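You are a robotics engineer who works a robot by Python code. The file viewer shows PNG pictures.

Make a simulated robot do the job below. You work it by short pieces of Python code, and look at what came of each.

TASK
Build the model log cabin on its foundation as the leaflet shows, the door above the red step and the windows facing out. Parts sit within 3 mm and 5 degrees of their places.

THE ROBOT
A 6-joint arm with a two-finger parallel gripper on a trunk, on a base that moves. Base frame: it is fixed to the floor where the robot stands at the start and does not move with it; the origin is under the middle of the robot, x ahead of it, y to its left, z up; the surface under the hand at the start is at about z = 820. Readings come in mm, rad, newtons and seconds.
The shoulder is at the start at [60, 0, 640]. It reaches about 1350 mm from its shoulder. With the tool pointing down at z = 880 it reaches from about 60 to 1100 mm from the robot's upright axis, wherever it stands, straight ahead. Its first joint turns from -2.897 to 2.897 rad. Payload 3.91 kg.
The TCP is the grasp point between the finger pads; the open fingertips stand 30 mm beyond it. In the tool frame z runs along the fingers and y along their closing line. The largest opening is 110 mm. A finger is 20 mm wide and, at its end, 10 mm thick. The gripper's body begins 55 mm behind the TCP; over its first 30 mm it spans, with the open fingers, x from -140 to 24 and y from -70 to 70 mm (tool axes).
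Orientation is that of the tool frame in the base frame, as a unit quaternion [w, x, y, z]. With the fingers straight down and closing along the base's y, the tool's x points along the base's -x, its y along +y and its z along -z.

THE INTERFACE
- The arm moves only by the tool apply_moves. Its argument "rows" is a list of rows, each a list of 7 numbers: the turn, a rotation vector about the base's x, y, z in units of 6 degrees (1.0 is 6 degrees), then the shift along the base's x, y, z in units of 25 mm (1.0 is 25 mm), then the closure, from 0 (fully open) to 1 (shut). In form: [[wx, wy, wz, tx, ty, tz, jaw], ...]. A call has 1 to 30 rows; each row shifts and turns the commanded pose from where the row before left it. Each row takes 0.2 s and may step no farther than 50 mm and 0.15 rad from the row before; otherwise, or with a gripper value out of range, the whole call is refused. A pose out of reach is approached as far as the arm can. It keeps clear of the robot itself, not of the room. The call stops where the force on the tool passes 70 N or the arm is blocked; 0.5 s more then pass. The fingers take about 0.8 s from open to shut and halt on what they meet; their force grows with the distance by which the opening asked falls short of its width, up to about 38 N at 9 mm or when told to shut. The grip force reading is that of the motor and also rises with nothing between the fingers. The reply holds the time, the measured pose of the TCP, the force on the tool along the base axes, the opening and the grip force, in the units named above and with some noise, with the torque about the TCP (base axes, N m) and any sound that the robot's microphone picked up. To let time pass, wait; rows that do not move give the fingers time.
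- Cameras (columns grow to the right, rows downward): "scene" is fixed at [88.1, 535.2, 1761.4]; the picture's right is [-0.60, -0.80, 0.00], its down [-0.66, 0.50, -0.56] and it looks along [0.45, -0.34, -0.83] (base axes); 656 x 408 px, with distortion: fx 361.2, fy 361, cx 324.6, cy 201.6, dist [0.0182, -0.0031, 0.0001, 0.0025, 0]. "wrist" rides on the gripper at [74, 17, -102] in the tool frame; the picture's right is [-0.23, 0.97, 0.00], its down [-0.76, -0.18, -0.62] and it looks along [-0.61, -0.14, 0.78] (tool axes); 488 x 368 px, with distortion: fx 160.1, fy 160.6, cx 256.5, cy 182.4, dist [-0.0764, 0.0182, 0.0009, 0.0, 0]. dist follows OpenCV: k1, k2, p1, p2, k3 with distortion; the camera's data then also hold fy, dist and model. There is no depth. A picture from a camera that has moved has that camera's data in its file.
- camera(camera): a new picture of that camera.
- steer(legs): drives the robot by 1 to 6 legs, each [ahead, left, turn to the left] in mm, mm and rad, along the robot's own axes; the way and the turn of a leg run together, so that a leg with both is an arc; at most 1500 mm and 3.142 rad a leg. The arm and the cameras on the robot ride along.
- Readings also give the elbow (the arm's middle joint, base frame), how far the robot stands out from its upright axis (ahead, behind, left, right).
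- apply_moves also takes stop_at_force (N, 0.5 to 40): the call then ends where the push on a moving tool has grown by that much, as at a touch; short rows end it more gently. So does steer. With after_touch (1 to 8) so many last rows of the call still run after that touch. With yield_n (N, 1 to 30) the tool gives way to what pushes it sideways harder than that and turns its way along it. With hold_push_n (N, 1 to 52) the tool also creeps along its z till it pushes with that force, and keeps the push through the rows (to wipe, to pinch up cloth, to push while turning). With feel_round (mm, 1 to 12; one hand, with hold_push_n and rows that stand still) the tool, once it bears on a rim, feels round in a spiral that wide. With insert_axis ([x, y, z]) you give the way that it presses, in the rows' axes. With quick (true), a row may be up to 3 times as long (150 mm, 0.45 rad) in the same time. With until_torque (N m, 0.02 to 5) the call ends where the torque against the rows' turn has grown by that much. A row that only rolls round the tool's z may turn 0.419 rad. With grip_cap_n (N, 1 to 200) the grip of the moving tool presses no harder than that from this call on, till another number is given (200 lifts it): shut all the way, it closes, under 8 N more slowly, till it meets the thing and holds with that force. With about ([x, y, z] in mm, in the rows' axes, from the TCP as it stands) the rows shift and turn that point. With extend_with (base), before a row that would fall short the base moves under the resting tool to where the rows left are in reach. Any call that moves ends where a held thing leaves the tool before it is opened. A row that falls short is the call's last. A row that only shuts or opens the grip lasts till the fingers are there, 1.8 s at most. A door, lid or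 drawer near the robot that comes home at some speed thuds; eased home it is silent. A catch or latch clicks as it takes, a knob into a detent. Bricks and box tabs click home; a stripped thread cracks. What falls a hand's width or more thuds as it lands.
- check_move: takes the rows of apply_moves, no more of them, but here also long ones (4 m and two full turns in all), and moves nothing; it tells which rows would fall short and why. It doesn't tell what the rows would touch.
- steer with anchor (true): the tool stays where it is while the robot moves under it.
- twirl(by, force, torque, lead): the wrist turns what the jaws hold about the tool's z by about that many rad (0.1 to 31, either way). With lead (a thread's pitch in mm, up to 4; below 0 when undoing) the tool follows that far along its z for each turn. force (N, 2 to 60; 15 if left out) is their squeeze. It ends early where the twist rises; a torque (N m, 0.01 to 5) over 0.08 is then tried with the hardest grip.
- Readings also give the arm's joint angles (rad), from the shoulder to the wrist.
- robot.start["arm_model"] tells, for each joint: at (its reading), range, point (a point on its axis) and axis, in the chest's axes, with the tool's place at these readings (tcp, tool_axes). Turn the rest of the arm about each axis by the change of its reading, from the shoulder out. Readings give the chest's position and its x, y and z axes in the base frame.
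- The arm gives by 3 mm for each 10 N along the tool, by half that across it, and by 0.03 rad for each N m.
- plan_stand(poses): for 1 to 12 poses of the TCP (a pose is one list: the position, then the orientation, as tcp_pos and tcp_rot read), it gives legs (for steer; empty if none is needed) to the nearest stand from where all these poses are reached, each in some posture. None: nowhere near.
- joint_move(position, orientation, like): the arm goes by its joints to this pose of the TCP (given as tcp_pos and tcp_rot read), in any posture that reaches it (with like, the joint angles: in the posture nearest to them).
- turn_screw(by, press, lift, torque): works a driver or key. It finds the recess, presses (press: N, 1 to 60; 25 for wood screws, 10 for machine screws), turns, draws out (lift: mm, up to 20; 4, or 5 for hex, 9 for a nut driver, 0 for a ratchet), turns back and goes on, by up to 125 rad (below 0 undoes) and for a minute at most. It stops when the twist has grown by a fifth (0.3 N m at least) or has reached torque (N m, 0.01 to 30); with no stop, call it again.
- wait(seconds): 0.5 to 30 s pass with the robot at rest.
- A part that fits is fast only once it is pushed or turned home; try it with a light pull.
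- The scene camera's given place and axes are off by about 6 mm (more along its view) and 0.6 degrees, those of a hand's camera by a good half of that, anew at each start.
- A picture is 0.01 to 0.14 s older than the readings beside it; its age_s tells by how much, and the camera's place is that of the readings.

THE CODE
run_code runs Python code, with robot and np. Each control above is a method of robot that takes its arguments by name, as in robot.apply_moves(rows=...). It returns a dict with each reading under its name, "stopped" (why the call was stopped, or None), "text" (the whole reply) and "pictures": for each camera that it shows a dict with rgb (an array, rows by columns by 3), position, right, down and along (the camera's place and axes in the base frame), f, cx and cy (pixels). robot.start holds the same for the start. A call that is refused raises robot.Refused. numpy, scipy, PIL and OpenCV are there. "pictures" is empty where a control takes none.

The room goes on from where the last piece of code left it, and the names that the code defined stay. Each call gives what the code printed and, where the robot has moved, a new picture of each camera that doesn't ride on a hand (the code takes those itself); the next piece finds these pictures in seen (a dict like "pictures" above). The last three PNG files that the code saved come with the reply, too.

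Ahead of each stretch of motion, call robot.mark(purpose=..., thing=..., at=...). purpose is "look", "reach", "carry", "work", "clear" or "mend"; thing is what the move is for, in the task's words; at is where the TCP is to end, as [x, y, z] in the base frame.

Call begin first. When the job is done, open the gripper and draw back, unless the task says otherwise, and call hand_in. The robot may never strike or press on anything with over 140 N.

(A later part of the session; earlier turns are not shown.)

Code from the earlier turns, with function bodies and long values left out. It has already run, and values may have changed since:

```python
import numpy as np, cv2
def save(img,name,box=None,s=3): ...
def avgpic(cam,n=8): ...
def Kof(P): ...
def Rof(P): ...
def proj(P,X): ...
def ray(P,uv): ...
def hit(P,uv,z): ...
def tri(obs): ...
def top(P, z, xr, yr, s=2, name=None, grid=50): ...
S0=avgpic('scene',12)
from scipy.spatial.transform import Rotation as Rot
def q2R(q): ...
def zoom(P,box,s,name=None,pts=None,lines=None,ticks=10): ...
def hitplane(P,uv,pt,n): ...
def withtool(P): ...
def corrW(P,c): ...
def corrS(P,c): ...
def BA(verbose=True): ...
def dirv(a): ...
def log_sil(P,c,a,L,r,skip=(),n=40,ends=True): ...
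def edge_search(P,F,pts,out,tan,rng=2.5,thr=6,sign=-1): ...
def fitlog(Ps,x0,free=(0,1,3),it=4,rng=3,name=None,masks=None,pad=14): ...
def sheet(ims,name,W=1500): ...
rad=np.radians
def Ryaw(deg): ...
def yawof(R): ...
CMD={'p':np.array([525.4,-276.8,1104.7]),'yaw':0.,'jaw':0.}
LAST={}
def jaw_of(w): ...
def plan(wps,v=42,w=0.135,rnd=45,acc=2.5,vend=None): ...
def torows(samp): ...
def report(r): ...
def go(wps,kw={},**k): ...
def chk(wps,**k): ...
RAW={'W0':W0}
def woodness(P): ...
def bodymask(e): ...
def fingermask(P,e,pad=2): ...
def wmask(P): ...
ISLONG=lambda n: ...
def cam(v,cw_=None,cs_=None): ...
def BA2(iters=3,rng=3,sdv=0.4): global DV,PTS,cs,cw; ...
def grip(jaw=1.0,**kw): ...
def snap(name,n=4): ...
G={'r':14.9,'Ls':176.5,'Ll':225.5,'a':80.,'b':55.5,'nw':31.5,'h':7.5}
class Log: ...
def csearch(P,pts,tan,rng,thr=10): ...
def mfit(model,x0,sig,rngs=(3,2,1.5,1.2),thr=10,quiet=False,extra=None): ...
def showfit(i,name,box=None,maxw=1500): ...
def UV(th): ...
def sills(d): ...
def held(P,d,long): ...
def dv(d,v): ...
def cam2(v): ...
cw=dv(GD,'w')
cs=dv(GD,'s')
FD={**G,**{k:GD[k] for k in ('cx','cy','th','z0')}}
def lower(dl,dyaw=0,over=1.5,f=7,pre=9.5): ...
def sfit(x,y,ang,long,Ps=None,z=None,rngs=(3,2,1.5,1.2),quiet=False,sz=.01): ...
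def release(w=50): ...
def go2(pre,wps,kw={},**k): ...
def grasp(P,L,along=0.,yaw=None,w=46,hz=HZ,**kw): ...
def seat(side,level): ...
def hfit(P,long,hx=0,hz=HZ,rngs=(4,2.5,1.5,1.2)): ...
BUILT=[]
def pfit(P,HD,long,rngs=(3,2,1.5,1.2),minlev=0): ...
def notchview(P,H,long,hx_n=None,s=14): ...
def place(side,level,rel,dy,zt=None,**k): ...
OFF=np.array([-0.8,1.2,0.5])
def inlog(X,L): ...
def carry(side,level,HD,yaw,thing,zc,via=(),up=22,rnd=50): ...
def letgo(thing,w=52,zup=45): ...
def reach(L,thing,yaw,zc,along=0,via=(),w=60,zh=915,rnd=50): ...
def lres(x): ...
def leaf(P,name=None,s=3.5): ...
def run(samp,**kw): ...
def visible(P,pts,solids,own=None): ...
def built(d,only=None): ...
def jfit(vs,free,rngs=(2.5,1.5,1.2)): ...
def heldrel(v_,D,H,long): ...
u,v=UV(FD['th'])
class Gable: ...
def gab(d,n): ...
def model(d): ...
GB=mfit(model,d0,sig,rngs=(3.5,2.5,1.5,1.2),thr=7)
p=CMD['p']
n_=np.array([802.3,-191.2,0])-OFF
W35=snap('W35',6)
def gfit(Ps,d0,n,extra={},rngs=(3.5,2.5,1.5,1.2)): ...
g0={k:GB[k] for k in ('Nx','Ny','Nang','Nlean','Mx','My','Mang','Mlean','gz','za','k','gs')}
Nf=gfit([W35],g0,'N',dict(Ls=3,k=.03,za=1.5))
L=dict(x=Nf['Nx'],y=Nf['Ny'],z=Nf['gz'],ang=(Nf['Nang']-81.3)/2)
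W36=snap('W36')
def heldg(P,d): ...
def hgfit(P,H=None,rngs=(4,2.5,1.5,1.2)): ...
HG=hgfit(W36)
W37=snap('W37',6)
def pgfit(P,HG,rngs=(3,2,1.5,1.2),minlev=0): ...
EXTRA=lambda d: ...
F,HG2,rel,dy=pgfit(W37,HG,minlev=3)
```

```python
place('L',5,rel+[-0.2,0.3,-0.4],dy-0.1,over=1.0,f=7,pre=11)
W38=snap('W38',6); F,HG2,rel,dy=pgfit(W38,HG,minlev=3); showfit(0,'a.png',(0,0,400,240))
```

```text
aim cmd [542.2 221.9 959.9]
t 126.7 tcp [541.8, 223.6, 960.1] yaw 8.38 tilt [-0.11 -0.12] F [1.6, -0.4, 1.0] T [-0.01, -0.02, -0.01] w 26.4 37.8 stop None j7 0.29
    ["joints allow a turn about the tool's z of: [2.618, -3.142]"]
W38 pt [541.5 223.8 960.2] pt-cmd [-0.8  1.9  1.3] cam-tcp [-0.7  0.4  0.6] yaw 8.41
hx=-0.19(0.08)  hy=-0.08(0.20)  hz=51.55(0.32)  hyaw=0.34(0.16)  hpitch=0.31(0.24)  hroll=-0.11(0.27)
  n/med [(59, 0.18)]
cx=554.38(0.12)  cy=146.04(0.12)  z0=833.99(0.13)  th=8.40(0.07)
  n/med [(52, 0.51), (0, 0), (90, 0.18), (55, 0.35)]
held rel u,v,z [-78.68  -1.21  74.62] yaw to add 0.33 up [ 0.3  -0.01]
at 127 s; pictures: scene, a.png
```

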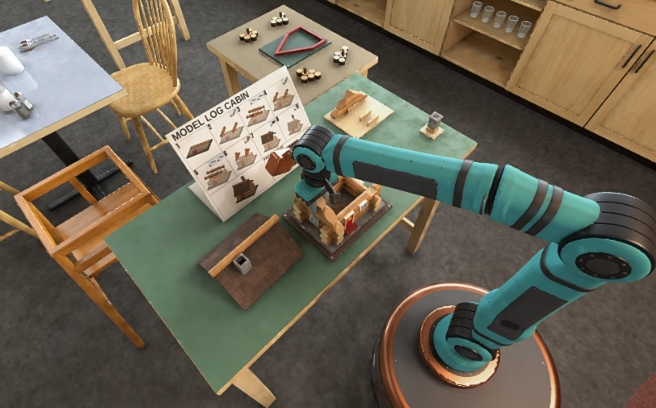

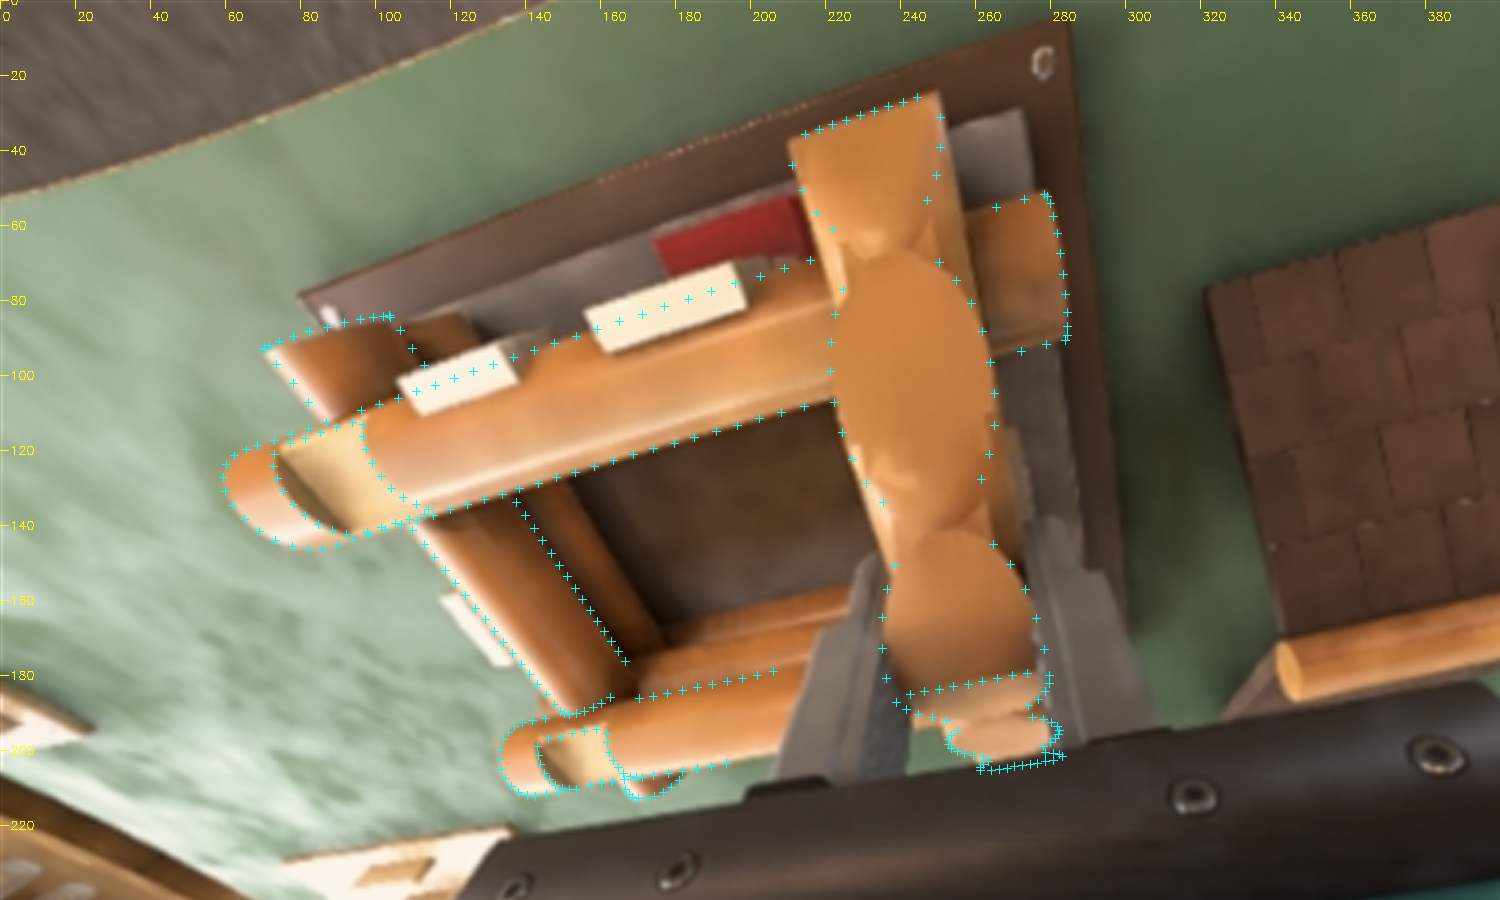

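```python
p=CMD['p']-0.7*u+0.9*v
run([np.r_[p,CMD['yaw']+0.1,1]])
W39=snap('W39',6); F,HG2,rel,dy=pgfit(W39,HG,minlev=3)
```

```text
t 127.2 tcp [541.6, 224.4, 961.1] yaw 8.26 tilt [-0.11 -0.12] F [-0.4, 0.2, -0.1] T [0.02, 0.0, 0.02] w 26.4 37.6 stop None j7 0.29
    ["joints allow a turn about the tool's z of: [2.618, -3.142]"]
W39 pt [541.6 224.6 961.2] pt-cmd [-1.4  1.9  2.3] cam-tcp [0.  0.3 0.7] yaw 8.46
hx=-0.19(0.08)  hy=-0.08(0.20)  hz=51.57(0.32)  hyaw=0.36(0.16)  hpitch=0.36(0.25)  hroll=-0.09(0.27)
  n/med [(61, 0.19)]
cx=553.71(0.11)  cy=146.28(0.12)  z0=835.31(0.13)  th=8.47(0.06)
  n/med [(49, 0.52), (0, 0), (94, 0.19), (56, 0.37)]
held rel u,v,z [-79.02  -0.46  74.34] yaw to add 0.37 up [0.58 0.1 ]
at 127 s; pictures: scene
```

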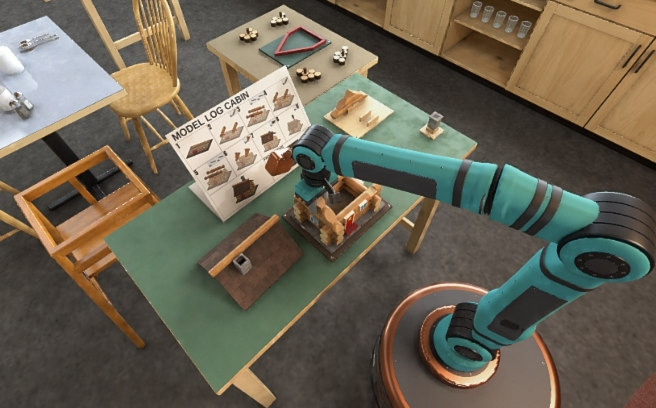

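```python
letgo('gable',w=56,zup=60)
p=CMD['p']; m_=np.array([901.3,-177.3,0])-OFF
robot.mark(purpose='reach',thing='second gable',at=[901.3,-177.3,891])
go([[p[0],p[1],1048],[780,-90,1030,-70],[m_[0],m_[1],1000,-81.5,jaw_of(58)],[m_[0],m_[1],950,-81.5,jaw_of(58)]],rnd=35)
W40=snap('W40',6)
g0.update(za=62.1,k=.70,Mang=-81.5,Mlean=0)
Mf=gfit([W40],g0,'M'); showfit(0,'a.png',(170,10,330,215),900)
S2=corrS(avgpic('scene',6),cs); zoom(S2,(275,150,400,265),10,'b.png')
```

```text
t 127.7 tcp [542.0, 224.3, 960.7] yaw 8.95 tilt [-0.21 -0.25] F [0.2, -0.3, 0.3] T [0.02, -0.02, 0.0] w 56.5 0.1 stop None j7 0.281
    ['mean force: [0.19, -0.42, 0.02]', "joints allow a turn about the tool's z of: [2.618, -3.142]"]
t 132.8 tcp [901.6, -178.9, 953.8] yaw -81.24 tilt [-0.16 -0.01] F [-0.1, 0.8, 0.0] T [-0.04, -0.01, 0.0] w 57.1 0.1 stop None j7 1.21
    ["joints allow a turn about the tool's z of: [1.745, -4.189]"]
W40 pt [ 900.7 -179.1  953.9] pt-cmd [-1.4 -0.6  3.9] cam-tcp [-1.8 -0.3  0.8] yaw -81.26
Mx=900.73(0.18)  My=-179.03(0.15)  Mang=-81.70(0.14)  Mlean=-0.24(0.26)  gz=838.92(0.34)
  n/med [(105, 0.23)]
at 133 s; pictures: scene, a.png, b.png
```

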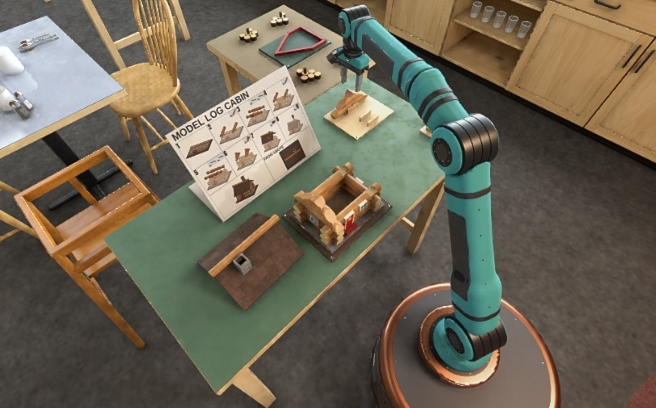

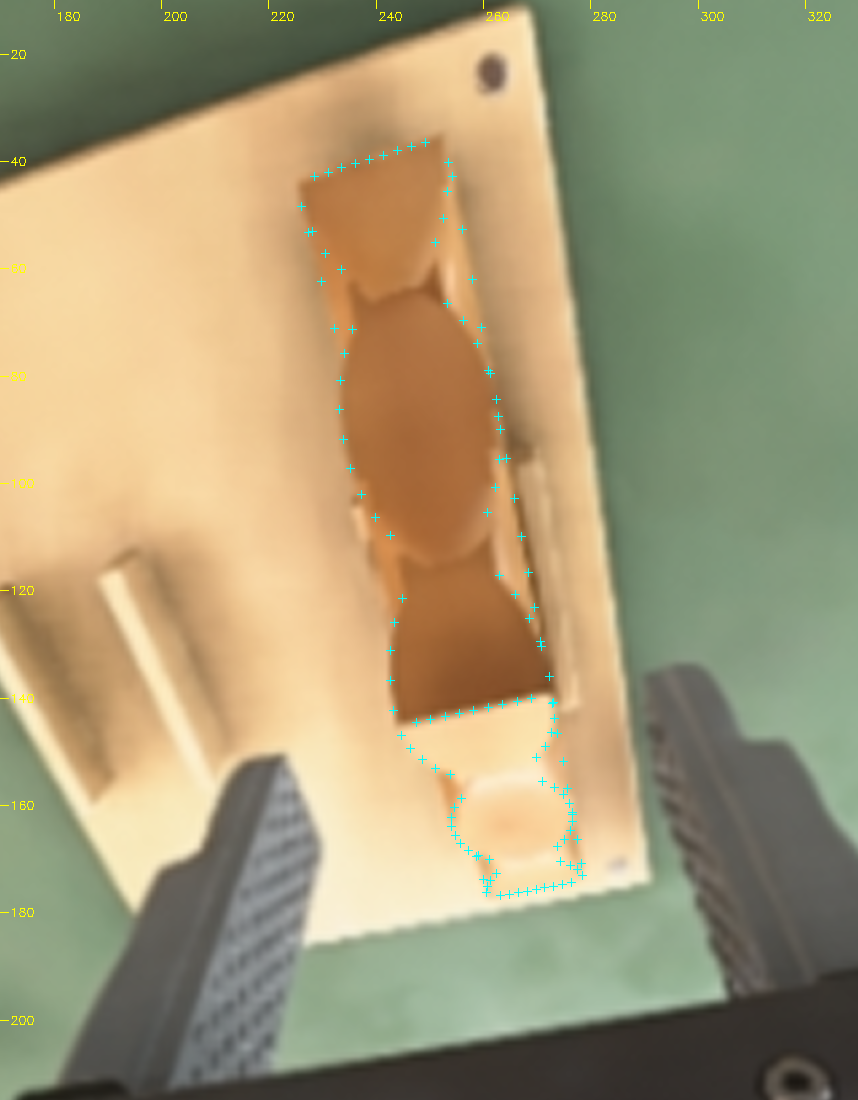

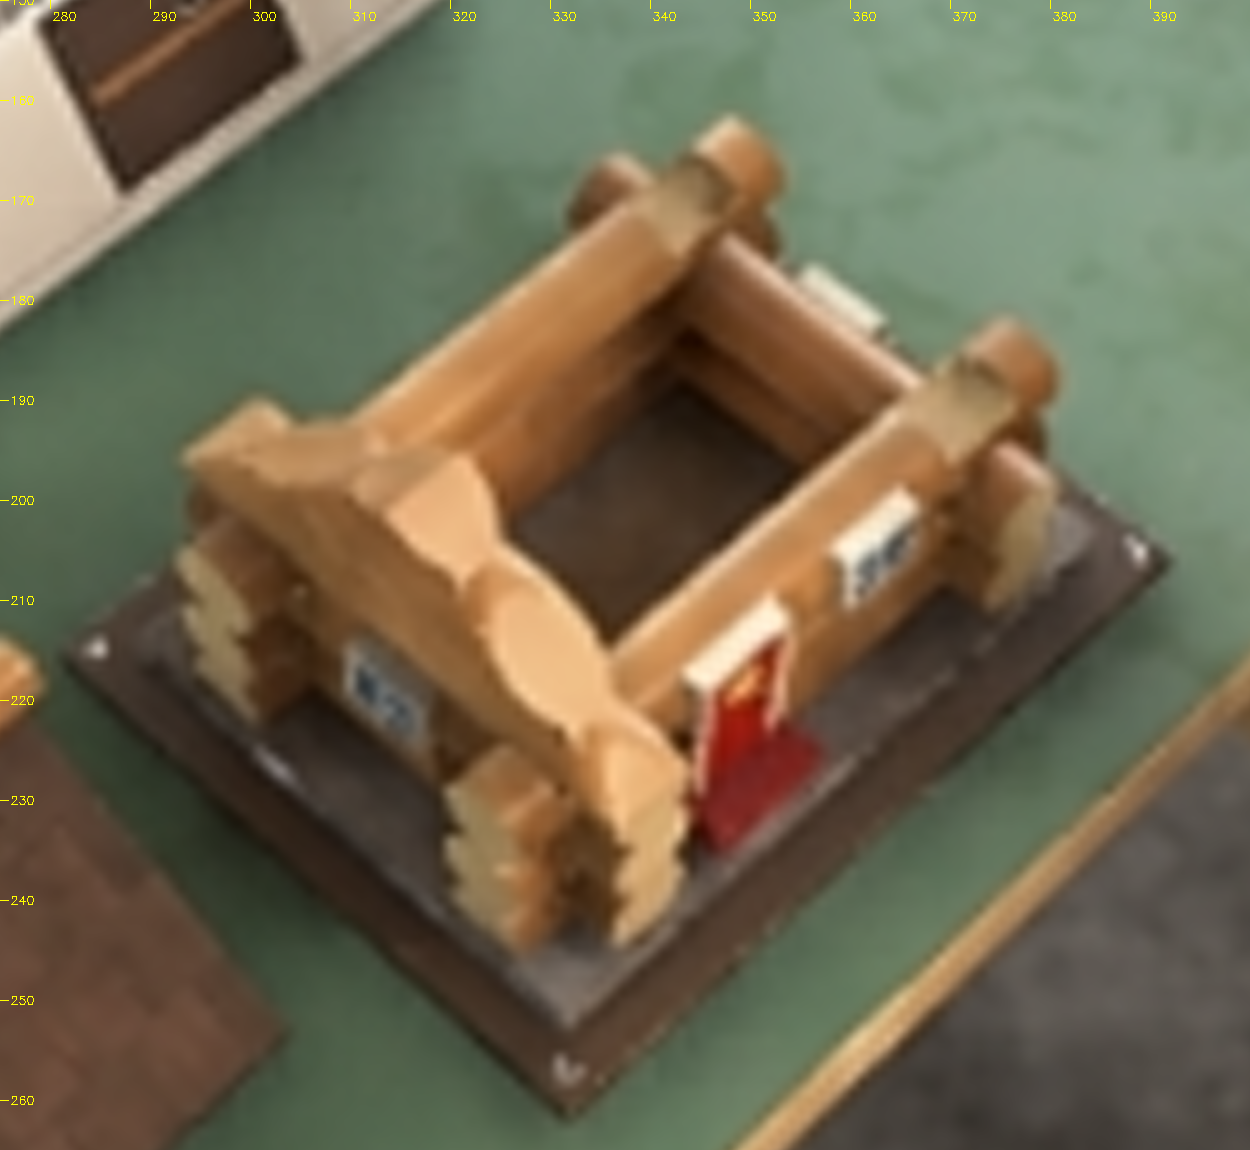

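```python
L=dict(x=Mf['Mx'],y=Mf['My'],z=Mf['gz'],ang=-81.5)
grasp(W40,L,w=46,hz=52)
W41=snap('W41'); HG=hgfit(W41); showfit(0,'b.png',(150,0,350,220),700)
assert 25<LAST['width']<30
HG['hpitch']=0.1
carry('R',5,HG,FD['th'],'second gable',1020,via=[[610,20,1022,FD['th']-8]],rnd=55)
W42=snap('W42',6)
GL=dict(u=-79.1,v=-.5,a=0)
def EXTRA(d):
    u_,v_=UV(d['th']); return [Gable(np.array([d['cx'],d['cy'],d['z0']+75])+GL['u']*u_+GL['v']*v_,v_)]
F,HG2,rel,dy=pgfit(W42,HG,minlev=3); showfit(0,'a.png',(150,0,488,240))
```

```text
grasp dl [  0.   0. -63.] -0.24
t 134.8 tcp [901.5, -176.7, 889.8] yaw -81.72 tilt [-0.07 -0.09] F [-1.1, 0.4, 0.6] T [-0.02, 0.0, 0.03] w 26.3 38.2 stop None j7 1.22
    ['mean force: [-0.02, 0.03, 0.05]', "joints allow a turn about the tool's z of: [1.745, -4.189]"]
W41 pt [ 901.3 -177.7  890. ] pt-cmd [-0.8  0.7  3. ] cam-tcp [-0.5 -2.1  1. ] yaw -81.84
hx=-0.56(0.11)  hy=-0.23(0.20)  hz=51.29(0.33)  hyaw=-0.01(0.16)  hpitch=0.53(0.27)  hroll=0.04(0.29)
  n/med [(57, 0.23)]
t 139.7 tcp [568.1, 66.5, 986.0] yaw 8.6 tilt [-0.13  0.22] F [0.1, -0.4, -0.5] T [0.0, 0.0, -0.01] w 26.3 38.0 stop None j7 -0.019
    ["joints allow a turn about the tool's z of: [2.967, -2.967]"]
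W42 pt [567.6  66.4 986. ] pt-cmd [1.  0.9 2.5] cam-tcp [-1.  -0.3  0.5] yaw 8.44
hx=-0.27(0.08)  hy=-0.22(0.20)  hz=50.67(0.34)  hyaw=-0.06(0.16)  hpitch=0.57(0.27)  hroll=0.05(0.27)
  n/med [(60, 0.15)]
cx=554.89(0.11)  cy=146.37(0.17)  z0=836.09(0.27)  th=8.66(0.09)
  n/med [(0, 0), (9, 0.39), (42, 0.2), (22, 0.13)]
held rel u,v,z [80.97  0.78 99.24] yaw to add 0.16 up [ 0.62 -0.14]
at 140 s; pictures: scene, b.png, a.png
```

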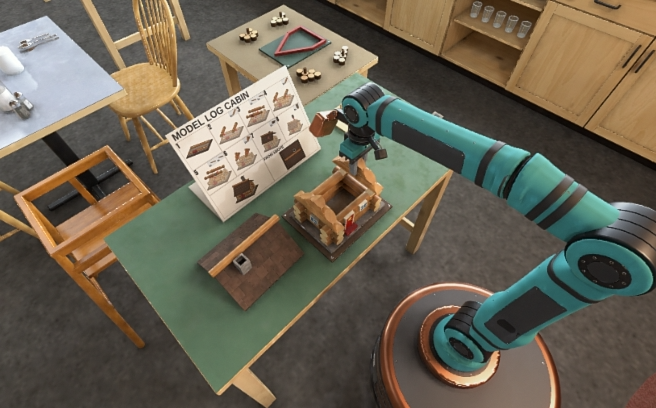

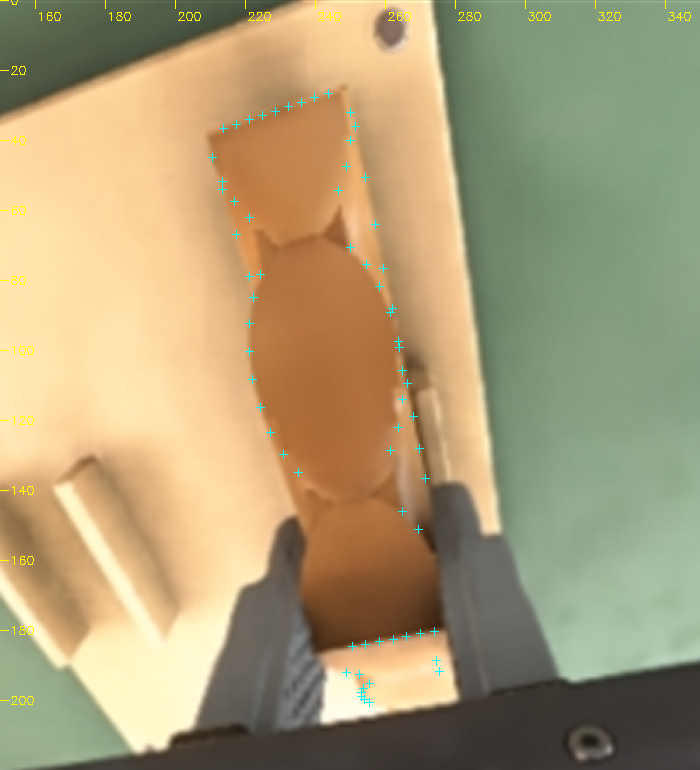

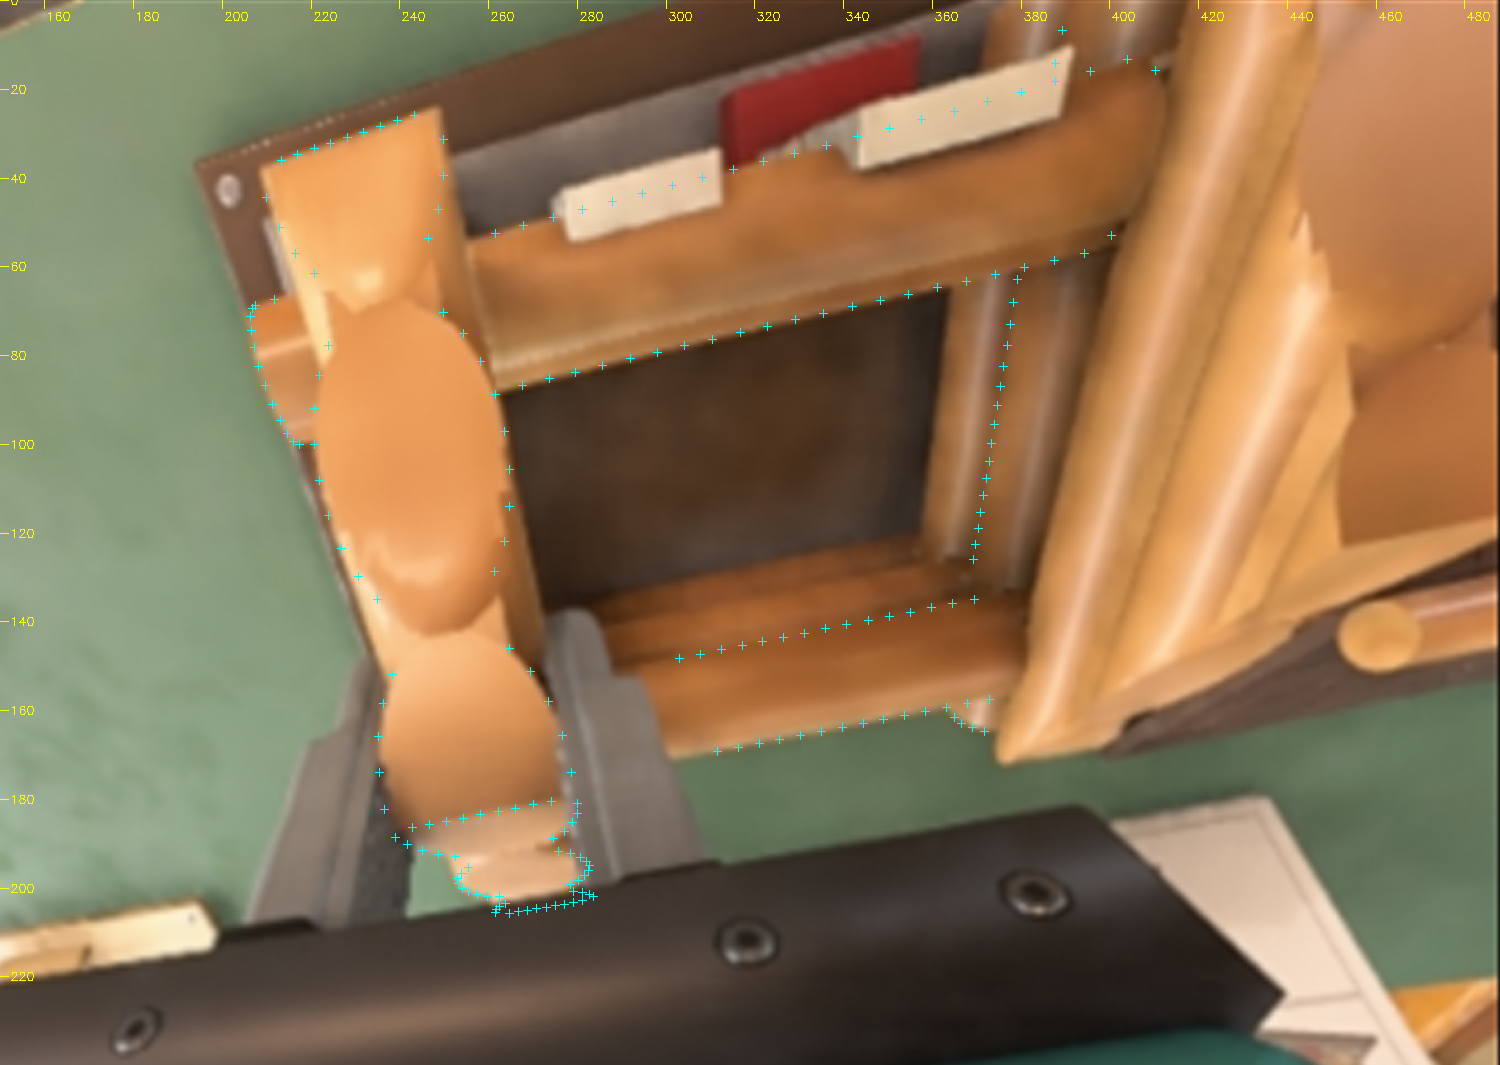

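```python
lower(-0.45*u-0.6*v+np.array([0,0,-24.4]),-0.1,over=1.2,f=7,pre=11)
W43=snap('W43',6); F,HG2,rel,dy=pgfit(W43,HG,minlev=3); showfit(0,'a.png',(150,0,488,240))
```

```text
aim cmd [566.   65.8 959.1]
t 141.7 tcp [566.8, 66.1, 960.6] yaw 8.6 tilt [-0.13  0.22] F [-0.2, -0.3, -1.1] T [0.0, -0.01, 0.01] w 26.3 37.9 stop None j7 -0.019
    ["joints allow a turn about the tool's z of: [2.967, -2.967]"]
W43 pt [566.   66.  960.8] pt-cmd [0.  0.1 2.9] cam-tcp [-1.6 -0.3  0.9] yaw 8.53
hx=-0.26(0.08)  hy=-0.22(0.20)  hz=50.73(0.37)  hyaw=0.00(0.15)  hpitch=0.63(0.28)  hroll=0.04(0.27)
  n/med [(58, 0.18)]
cx=554.86(0.09)  cy=145.80(0.13)  z0=836.02(0.18)  th=8.73(0.08)
  n/med [(0, 0), (19, 0.2), (44, 0.19), (19, 0.29)]
held rel u,v,z [80.55 -0.86 74.07] yaw to add 0.2 up [ 0.71 -0.17]
at 142 s; pictures: scene, a.png
```

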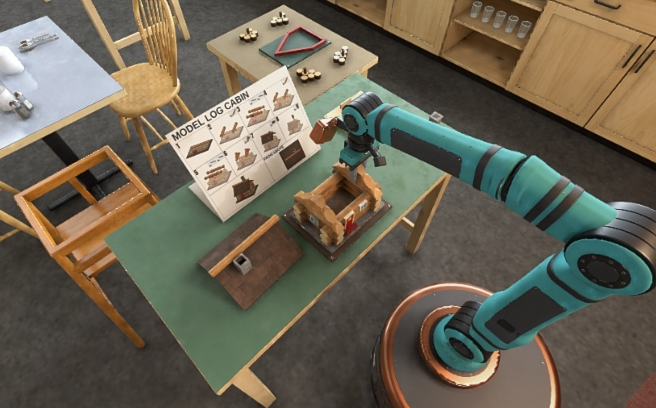

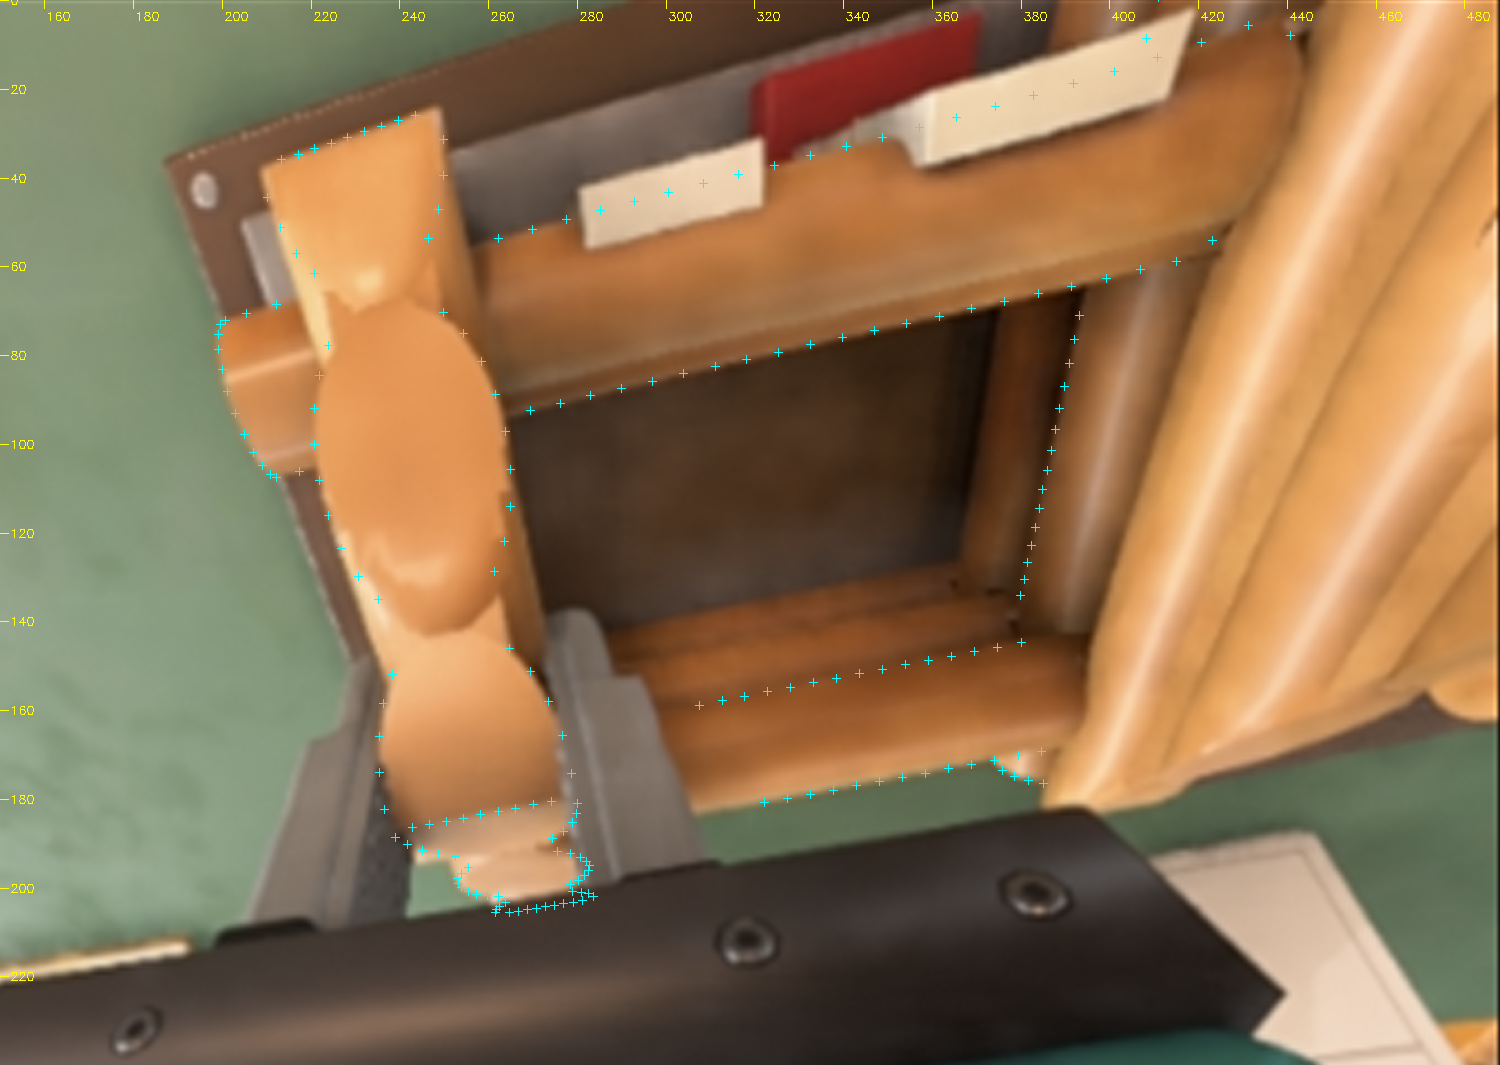

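```python
p=CMD['p']+0.4*v-[0,0,1.3]
robot.mark(purpose='clear',thing='second gable',at=[566,66,1030])
run([np.r_[p,CMD['yaw'],1],np.r_[p,CMD['yaw'],1],np.r_[p,CMD['yaw'],jaw_of(56)]])
OFF=np.array([-0.6,1.2,1.5])
r_=np.array([576,439,0])-OFF
robot.mark(purpose='reach',thing='roof',at=[576,439,919])
go([[p[0],p[1],1045],[572,330,1045,-55],[r_[0],r_[1],1015,-78.5,jaw_of(50)],[r_[0],r_[1],975,-78.5,jaw_of(50)]],rnd=35)
W44=snap('W44',6); zoom(W44,(0,0,488,260),3.1,'a.png',ticks=20); zoom(W44,(140,0,330,215),6,'c.png')
S3=corrS(avgpic('scene',6),cs); zoom(S3,(275,150,400,265),8,'b.png')
```

```text
t 142.5 tcp [565.9, 68.0, 957.3] yaw 8.6 tilt [-0.12  0.11] F [0.2, 0.2, -0.5] T [0.03, -0.04, 0.01] w 56.2 0.1 stop None j7 -0.017
    ['mean force: [-0.7, -0.23, 0.53]', "joints allow a turn about the tool's z of: [2.967, -2.967]"]
t 146.8 tcp [575.7, 439.5, 976.1] yaw -78.23 tilt [-0.23 -0.11] F [0.2, 0.3, 0.1] T [0.02, -0.01, 0.01] w 50.6 0.0 stop None j7 2.073
    ["joints allow a turn about the tool's z of: [0.873, -5.061]"]
W44 pt [577.1 439.  976.6] pt-cmd [0.5 1.2 1.6] cam-tcp [ 2.7 -1.1  1.6] yaw -78.4
at 147 s; pictures: scene, a.png, c.png, b.png
```

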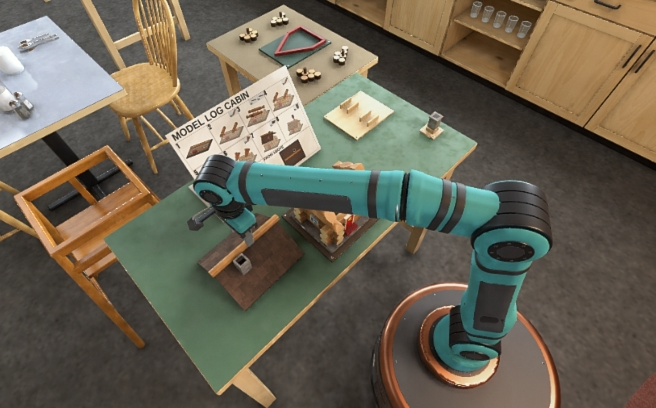

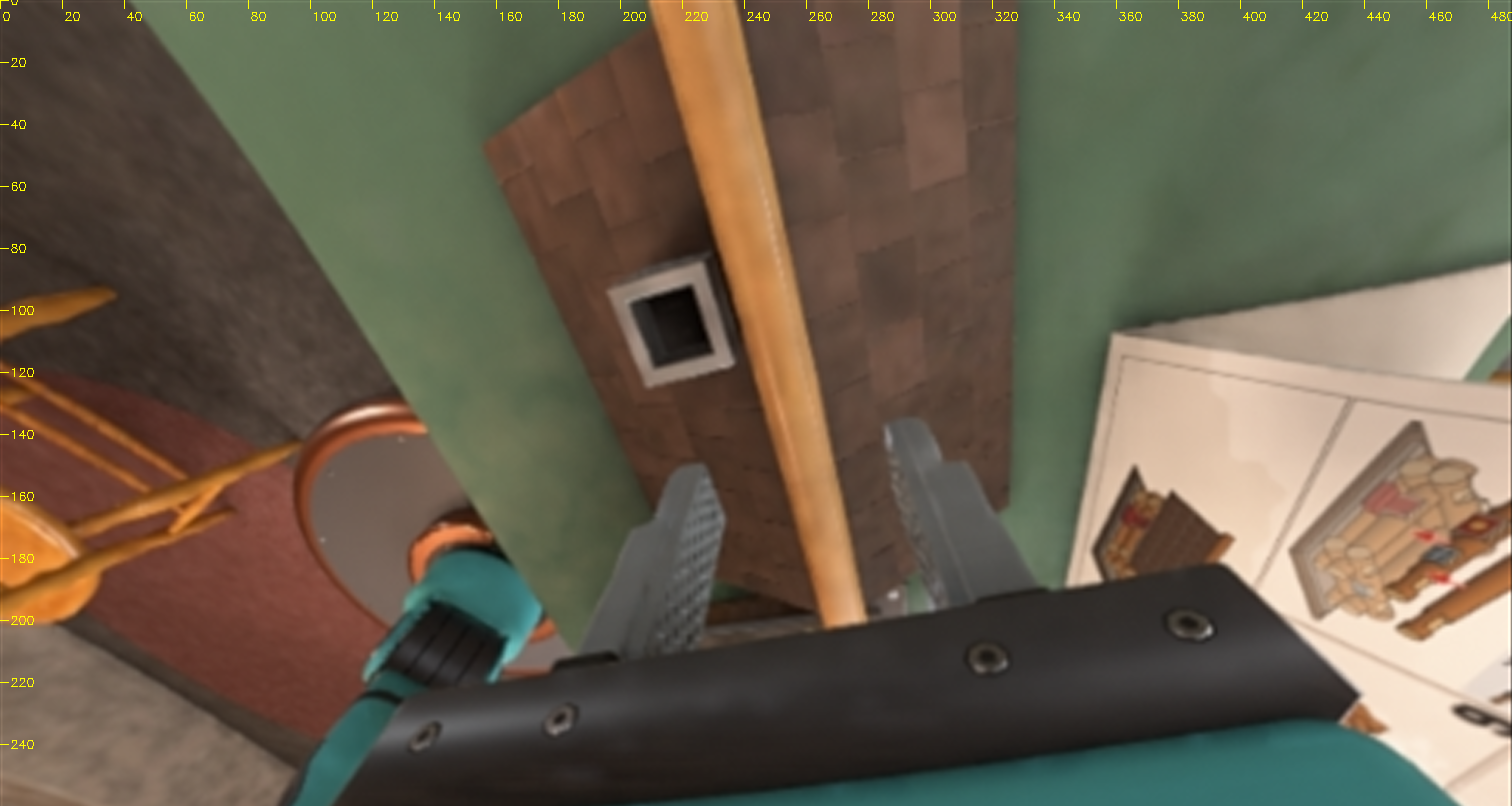

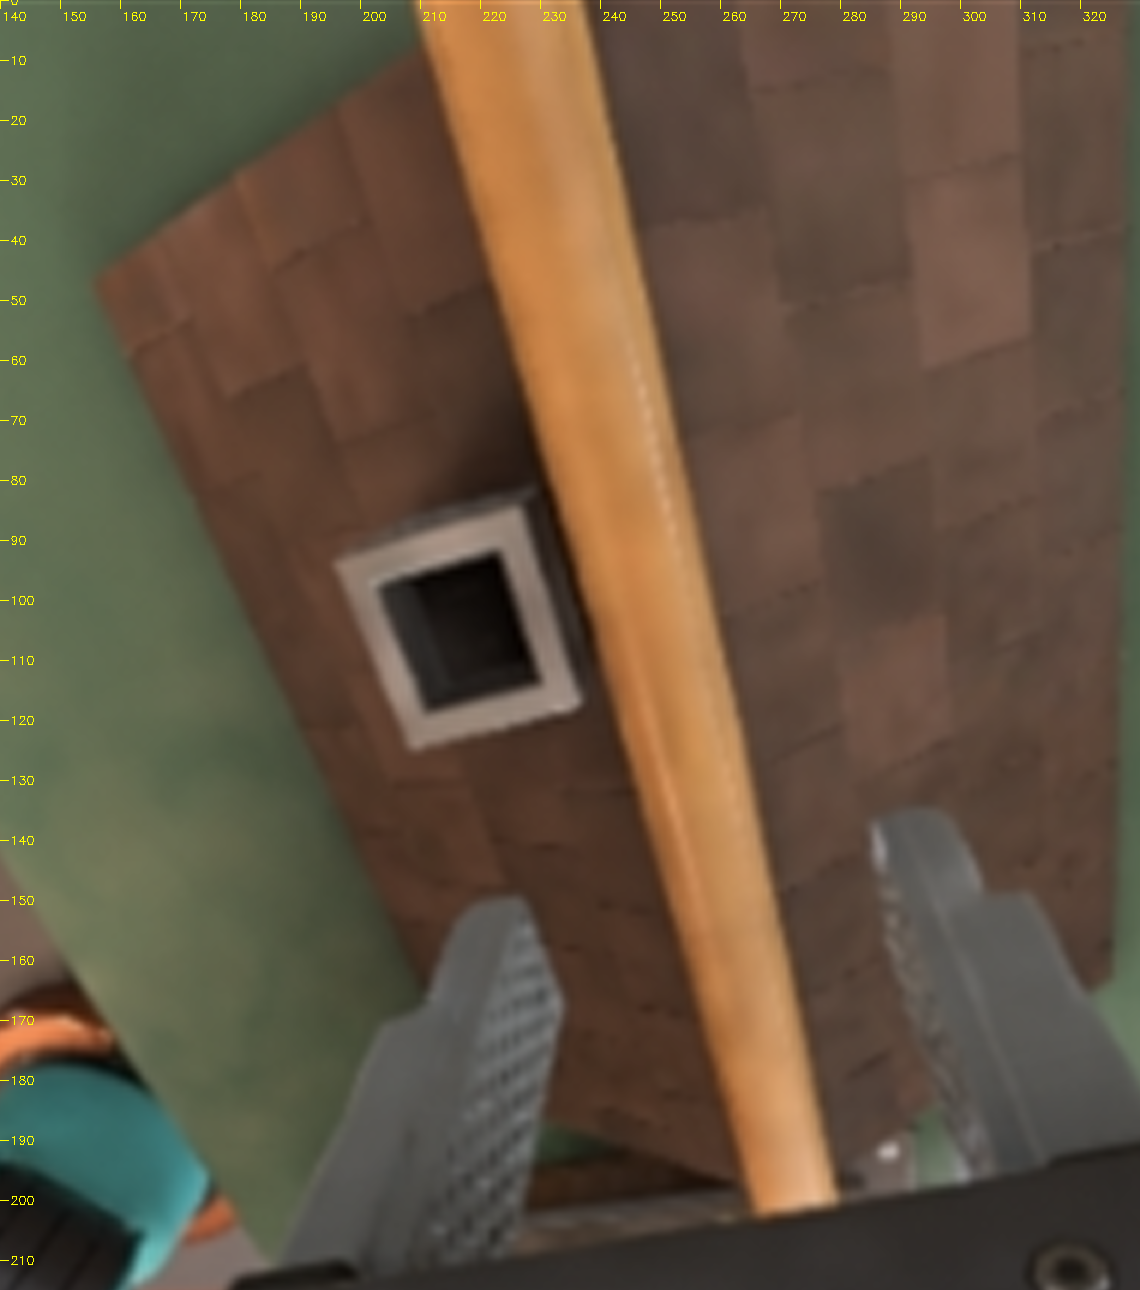

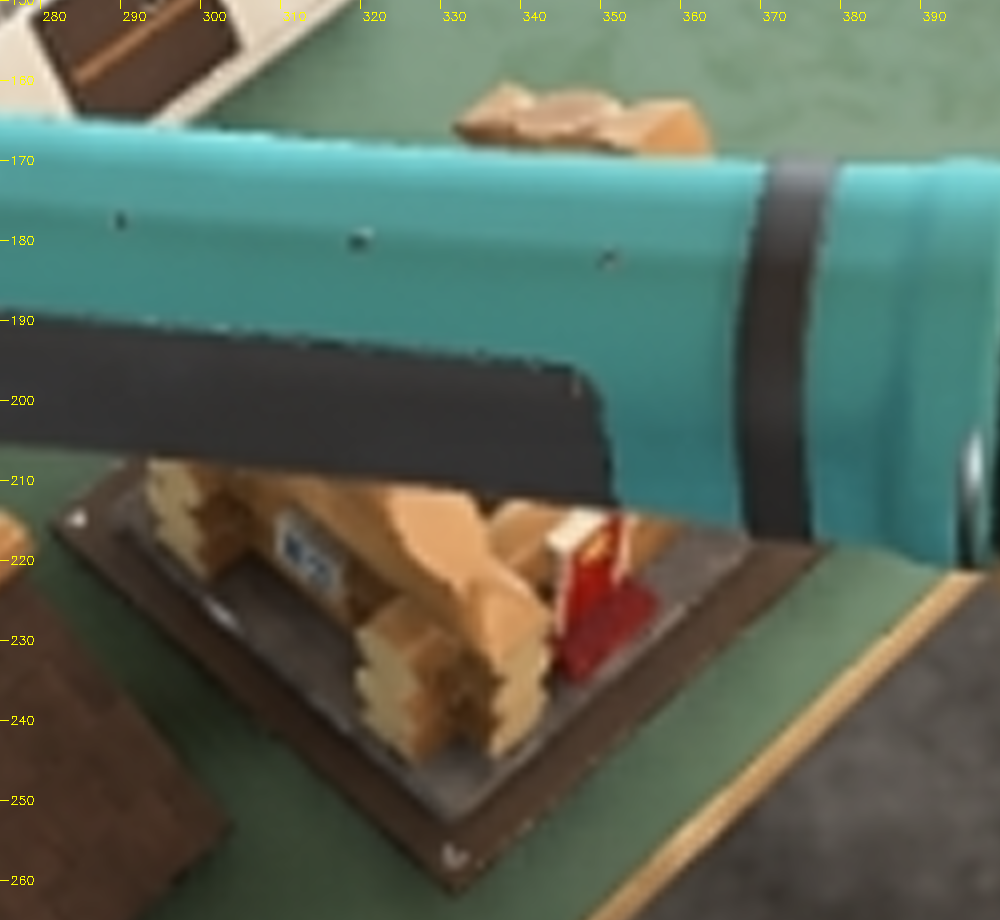

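```python
RG=dict(rr=10.,rl=116.,hl=111.,hw=103.5,ze=-75.,zt=-3.,su=-41.,sv=-29.5,so=15.,si=10.,sz=13.)
class Roof:
    def __init__(s,c,ax,g=None,up=(0,0,1)):
        s.g=g={**RG,**{k:v_ for k,v_ in (g or {}).items() if k in RG}}; s.c=np.array(c,float); s.ax=dirv(ax) if np.isscalar(ax) else np.array(ax,float)
        s.sd=np.cross(up,s.ax); s.sd/=np.linalg.norm(s.sd); s.up=np.cross(s.ax,s.sd); s.M=np.array([s.ax,s.sd,s.up])
    def sdf(s,X):
        g=s.g; q=(X-s.c)@s.M.T; x,y,z=q[...,0],q[...,1],q[...,2]; k=(g['zt']-g['ze'])/g['hw']
        d1=np.maximum(np.hypot(y,z)-g['rr'],np.abs(x)-g['rl'])
        t=(z-g['zt']+k*np.abs(y))/np.hypot(1,k); d2=np.max([t,-t-5,np.abs(x)-g['hl'],np.abs(y)-g['hw']],0)
        m=np.maximum(np.abs(x-g['su']),np.abs(y-g['sv'])); d3=np.max([m-g['so'],g['si']-m,z-g['sz'],-t],0)
        return np.min([d1,d2,d3],0)
    def edges(s,P):
        g=s.g; p=[];t=[];k=[]; w=s.M@(P['position']-s.c); D=np.hypot(w[1],w[2]); t0=np.arctan2(w[1],w[2]); da=np.arccos(g['rr']/D)
        def seg(a,b,n,kind=2):
            a=np.array(a,float);b=np.array(b,float)
            for f in np.linspace(.08,.92,n): p.append(a+f*(b-a)); t.append((b-a)/np.linalg.norm(b-a)); k.append(kind)
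        for sg in (1,-1):
            th=t0+sg*da; y,z=g['rr']*np.sin(th),g['rr']*np.cos(th); seg([-g['rl'],y,z],[g['rl'],y,z],24,0)
            for th in np.linspace(-1.9,1.9,9): p.append([sg*g['rl'],g['rr']*np.sin(th),g['rr']*np.cos(th)]); t.append([0,np.cos(th),-np.sin(th)]); k.append(1)
            seg([-g['hl'],sg*g['hw'],g['ze']],[g['hl'],sg*g['hw'],g['ze']],20)
            for s2 in (1,-1):
                # only rake edges whose end face is turned away give a clean outline
                seg([s2*g['hl'],sg*g['hw'],g['ze']],[s2*g['hl'],0,g['zt']],12,2 if s2*w[0]<g['hl']+10 else -1)
            for h in (g['so'],g['si']):
                seg([g['su']-h,g['sv']+sg*h,g['sz']],[g['su']+h,g['sv']+sg*h,g['sz']],6); seg([g['su']+sg*h,g['sv']-h,g['sz']],[g['su']+sg*h,g['sv']+h,g['sz']],6)
        return np.array(p)@s.M+s.c,np.array(t,float)@s.M,np.array(k)
def roof(d): return Roof([d['Rx'],d['Ry'],d['Rz']],rad(d['Ra']),d)
vs=['W44','W10','W8','W22','W24','W37','W6']
def model(d): return [(corrW(RAW[v_],cw+dv(d,v_)),[roof(d)],[]) for v_ in vs]+[(corrS(S0,cs+dv(d,'s')),[roof(d)],[])]
d0=dict(RG,Rx=575.5,Ry=438.5,Rz=897,Ra=-78.5)
sig=dict(Rx=3,Ry=3,Rz=3,Ra=1,rr=1.5,rl=4,hl=3,hw=3,ze=3,zt=3,su=3,sv=3,so=2,si=2,sz=3)
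for v_ in vs:
    for k in 'xyz': d0[v_+k]=0; sig[v_+k]=.7
for k in 'xy': d0['s'+k]=0; sig['s'+k]=2
def model(d): return [(corrW(RAW[v_],cw+dv(d,v_)),[roof(d)],[]) for v_ in vs]+[(corrS(S0,cs+[d['sx'],d['sy'],0,0,0,0]),[roof(d)],[])]
RD=mfit(model,d0,sig,rngs=(6,4,2.5,1.5,1.2),thr=8)
showfit(0,'a.png',(140,0,340,215),1000); sheet([showfit(1,None,(280,0,488,230),740),showfit(4,None,(0,0,210,190),740)],'b.png'); sheet([showfit(2,None,(330,20,488,240),600),showfit(7,None,None,800)],'c.png')
```

```text
Rx=575.79(0.28)  Ry=439.31(0.35)  Rz=903.57(0.39)  Ra=-78.64(0.05)  rr=9.99(0.06)  rl=116.22(0.30)  hl=111.37(0.25)  hw=103.78(0.16)  ze=-79.96(0.27)  zt=-8.18(0.72)  su=-39.70(0.19)  sv=-29.99(0.12)  so=15.38(0.07)  si=10.43(0.06)  sz=6.22(0.22)  W44x=0.37(0.34)  W44y=-0.20(0.30)  W44z=0.40(0.38)  W10x=0.61(0.36)  W10y=0.50(0.36)  W10z=0.72(0.35)  W8x=1.25(0.36)  W8y=-0.06(0.70)  W8z=0.27(0.69)  W22x=0.75(0.46)  W22y=0.24(0.52)  W22z=-0.25(0.53)  W24x=-0.60(0.28)  W24y=-0.07(0.46)  W24z=-0.54(0.38)  W37x=-0.39(0.32)  W37y=-0.12(0.42)  W37z=-0.41(0.38)  W6x=-0.84(0.35)  W6y=0.01(0.56)  W6z=-0.21(0.42)  sx=-1.95(0.37)  sy=-0.76(0.39)
  n/med [(148, 0.1), (68, 0.18), (10, 0.1), (22, 0.11), (46, 0.11), (112, 0.11), (46, 0.1), (155, 0.1)]
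at 147 s; pictures: a.png, b.png, c.png
```

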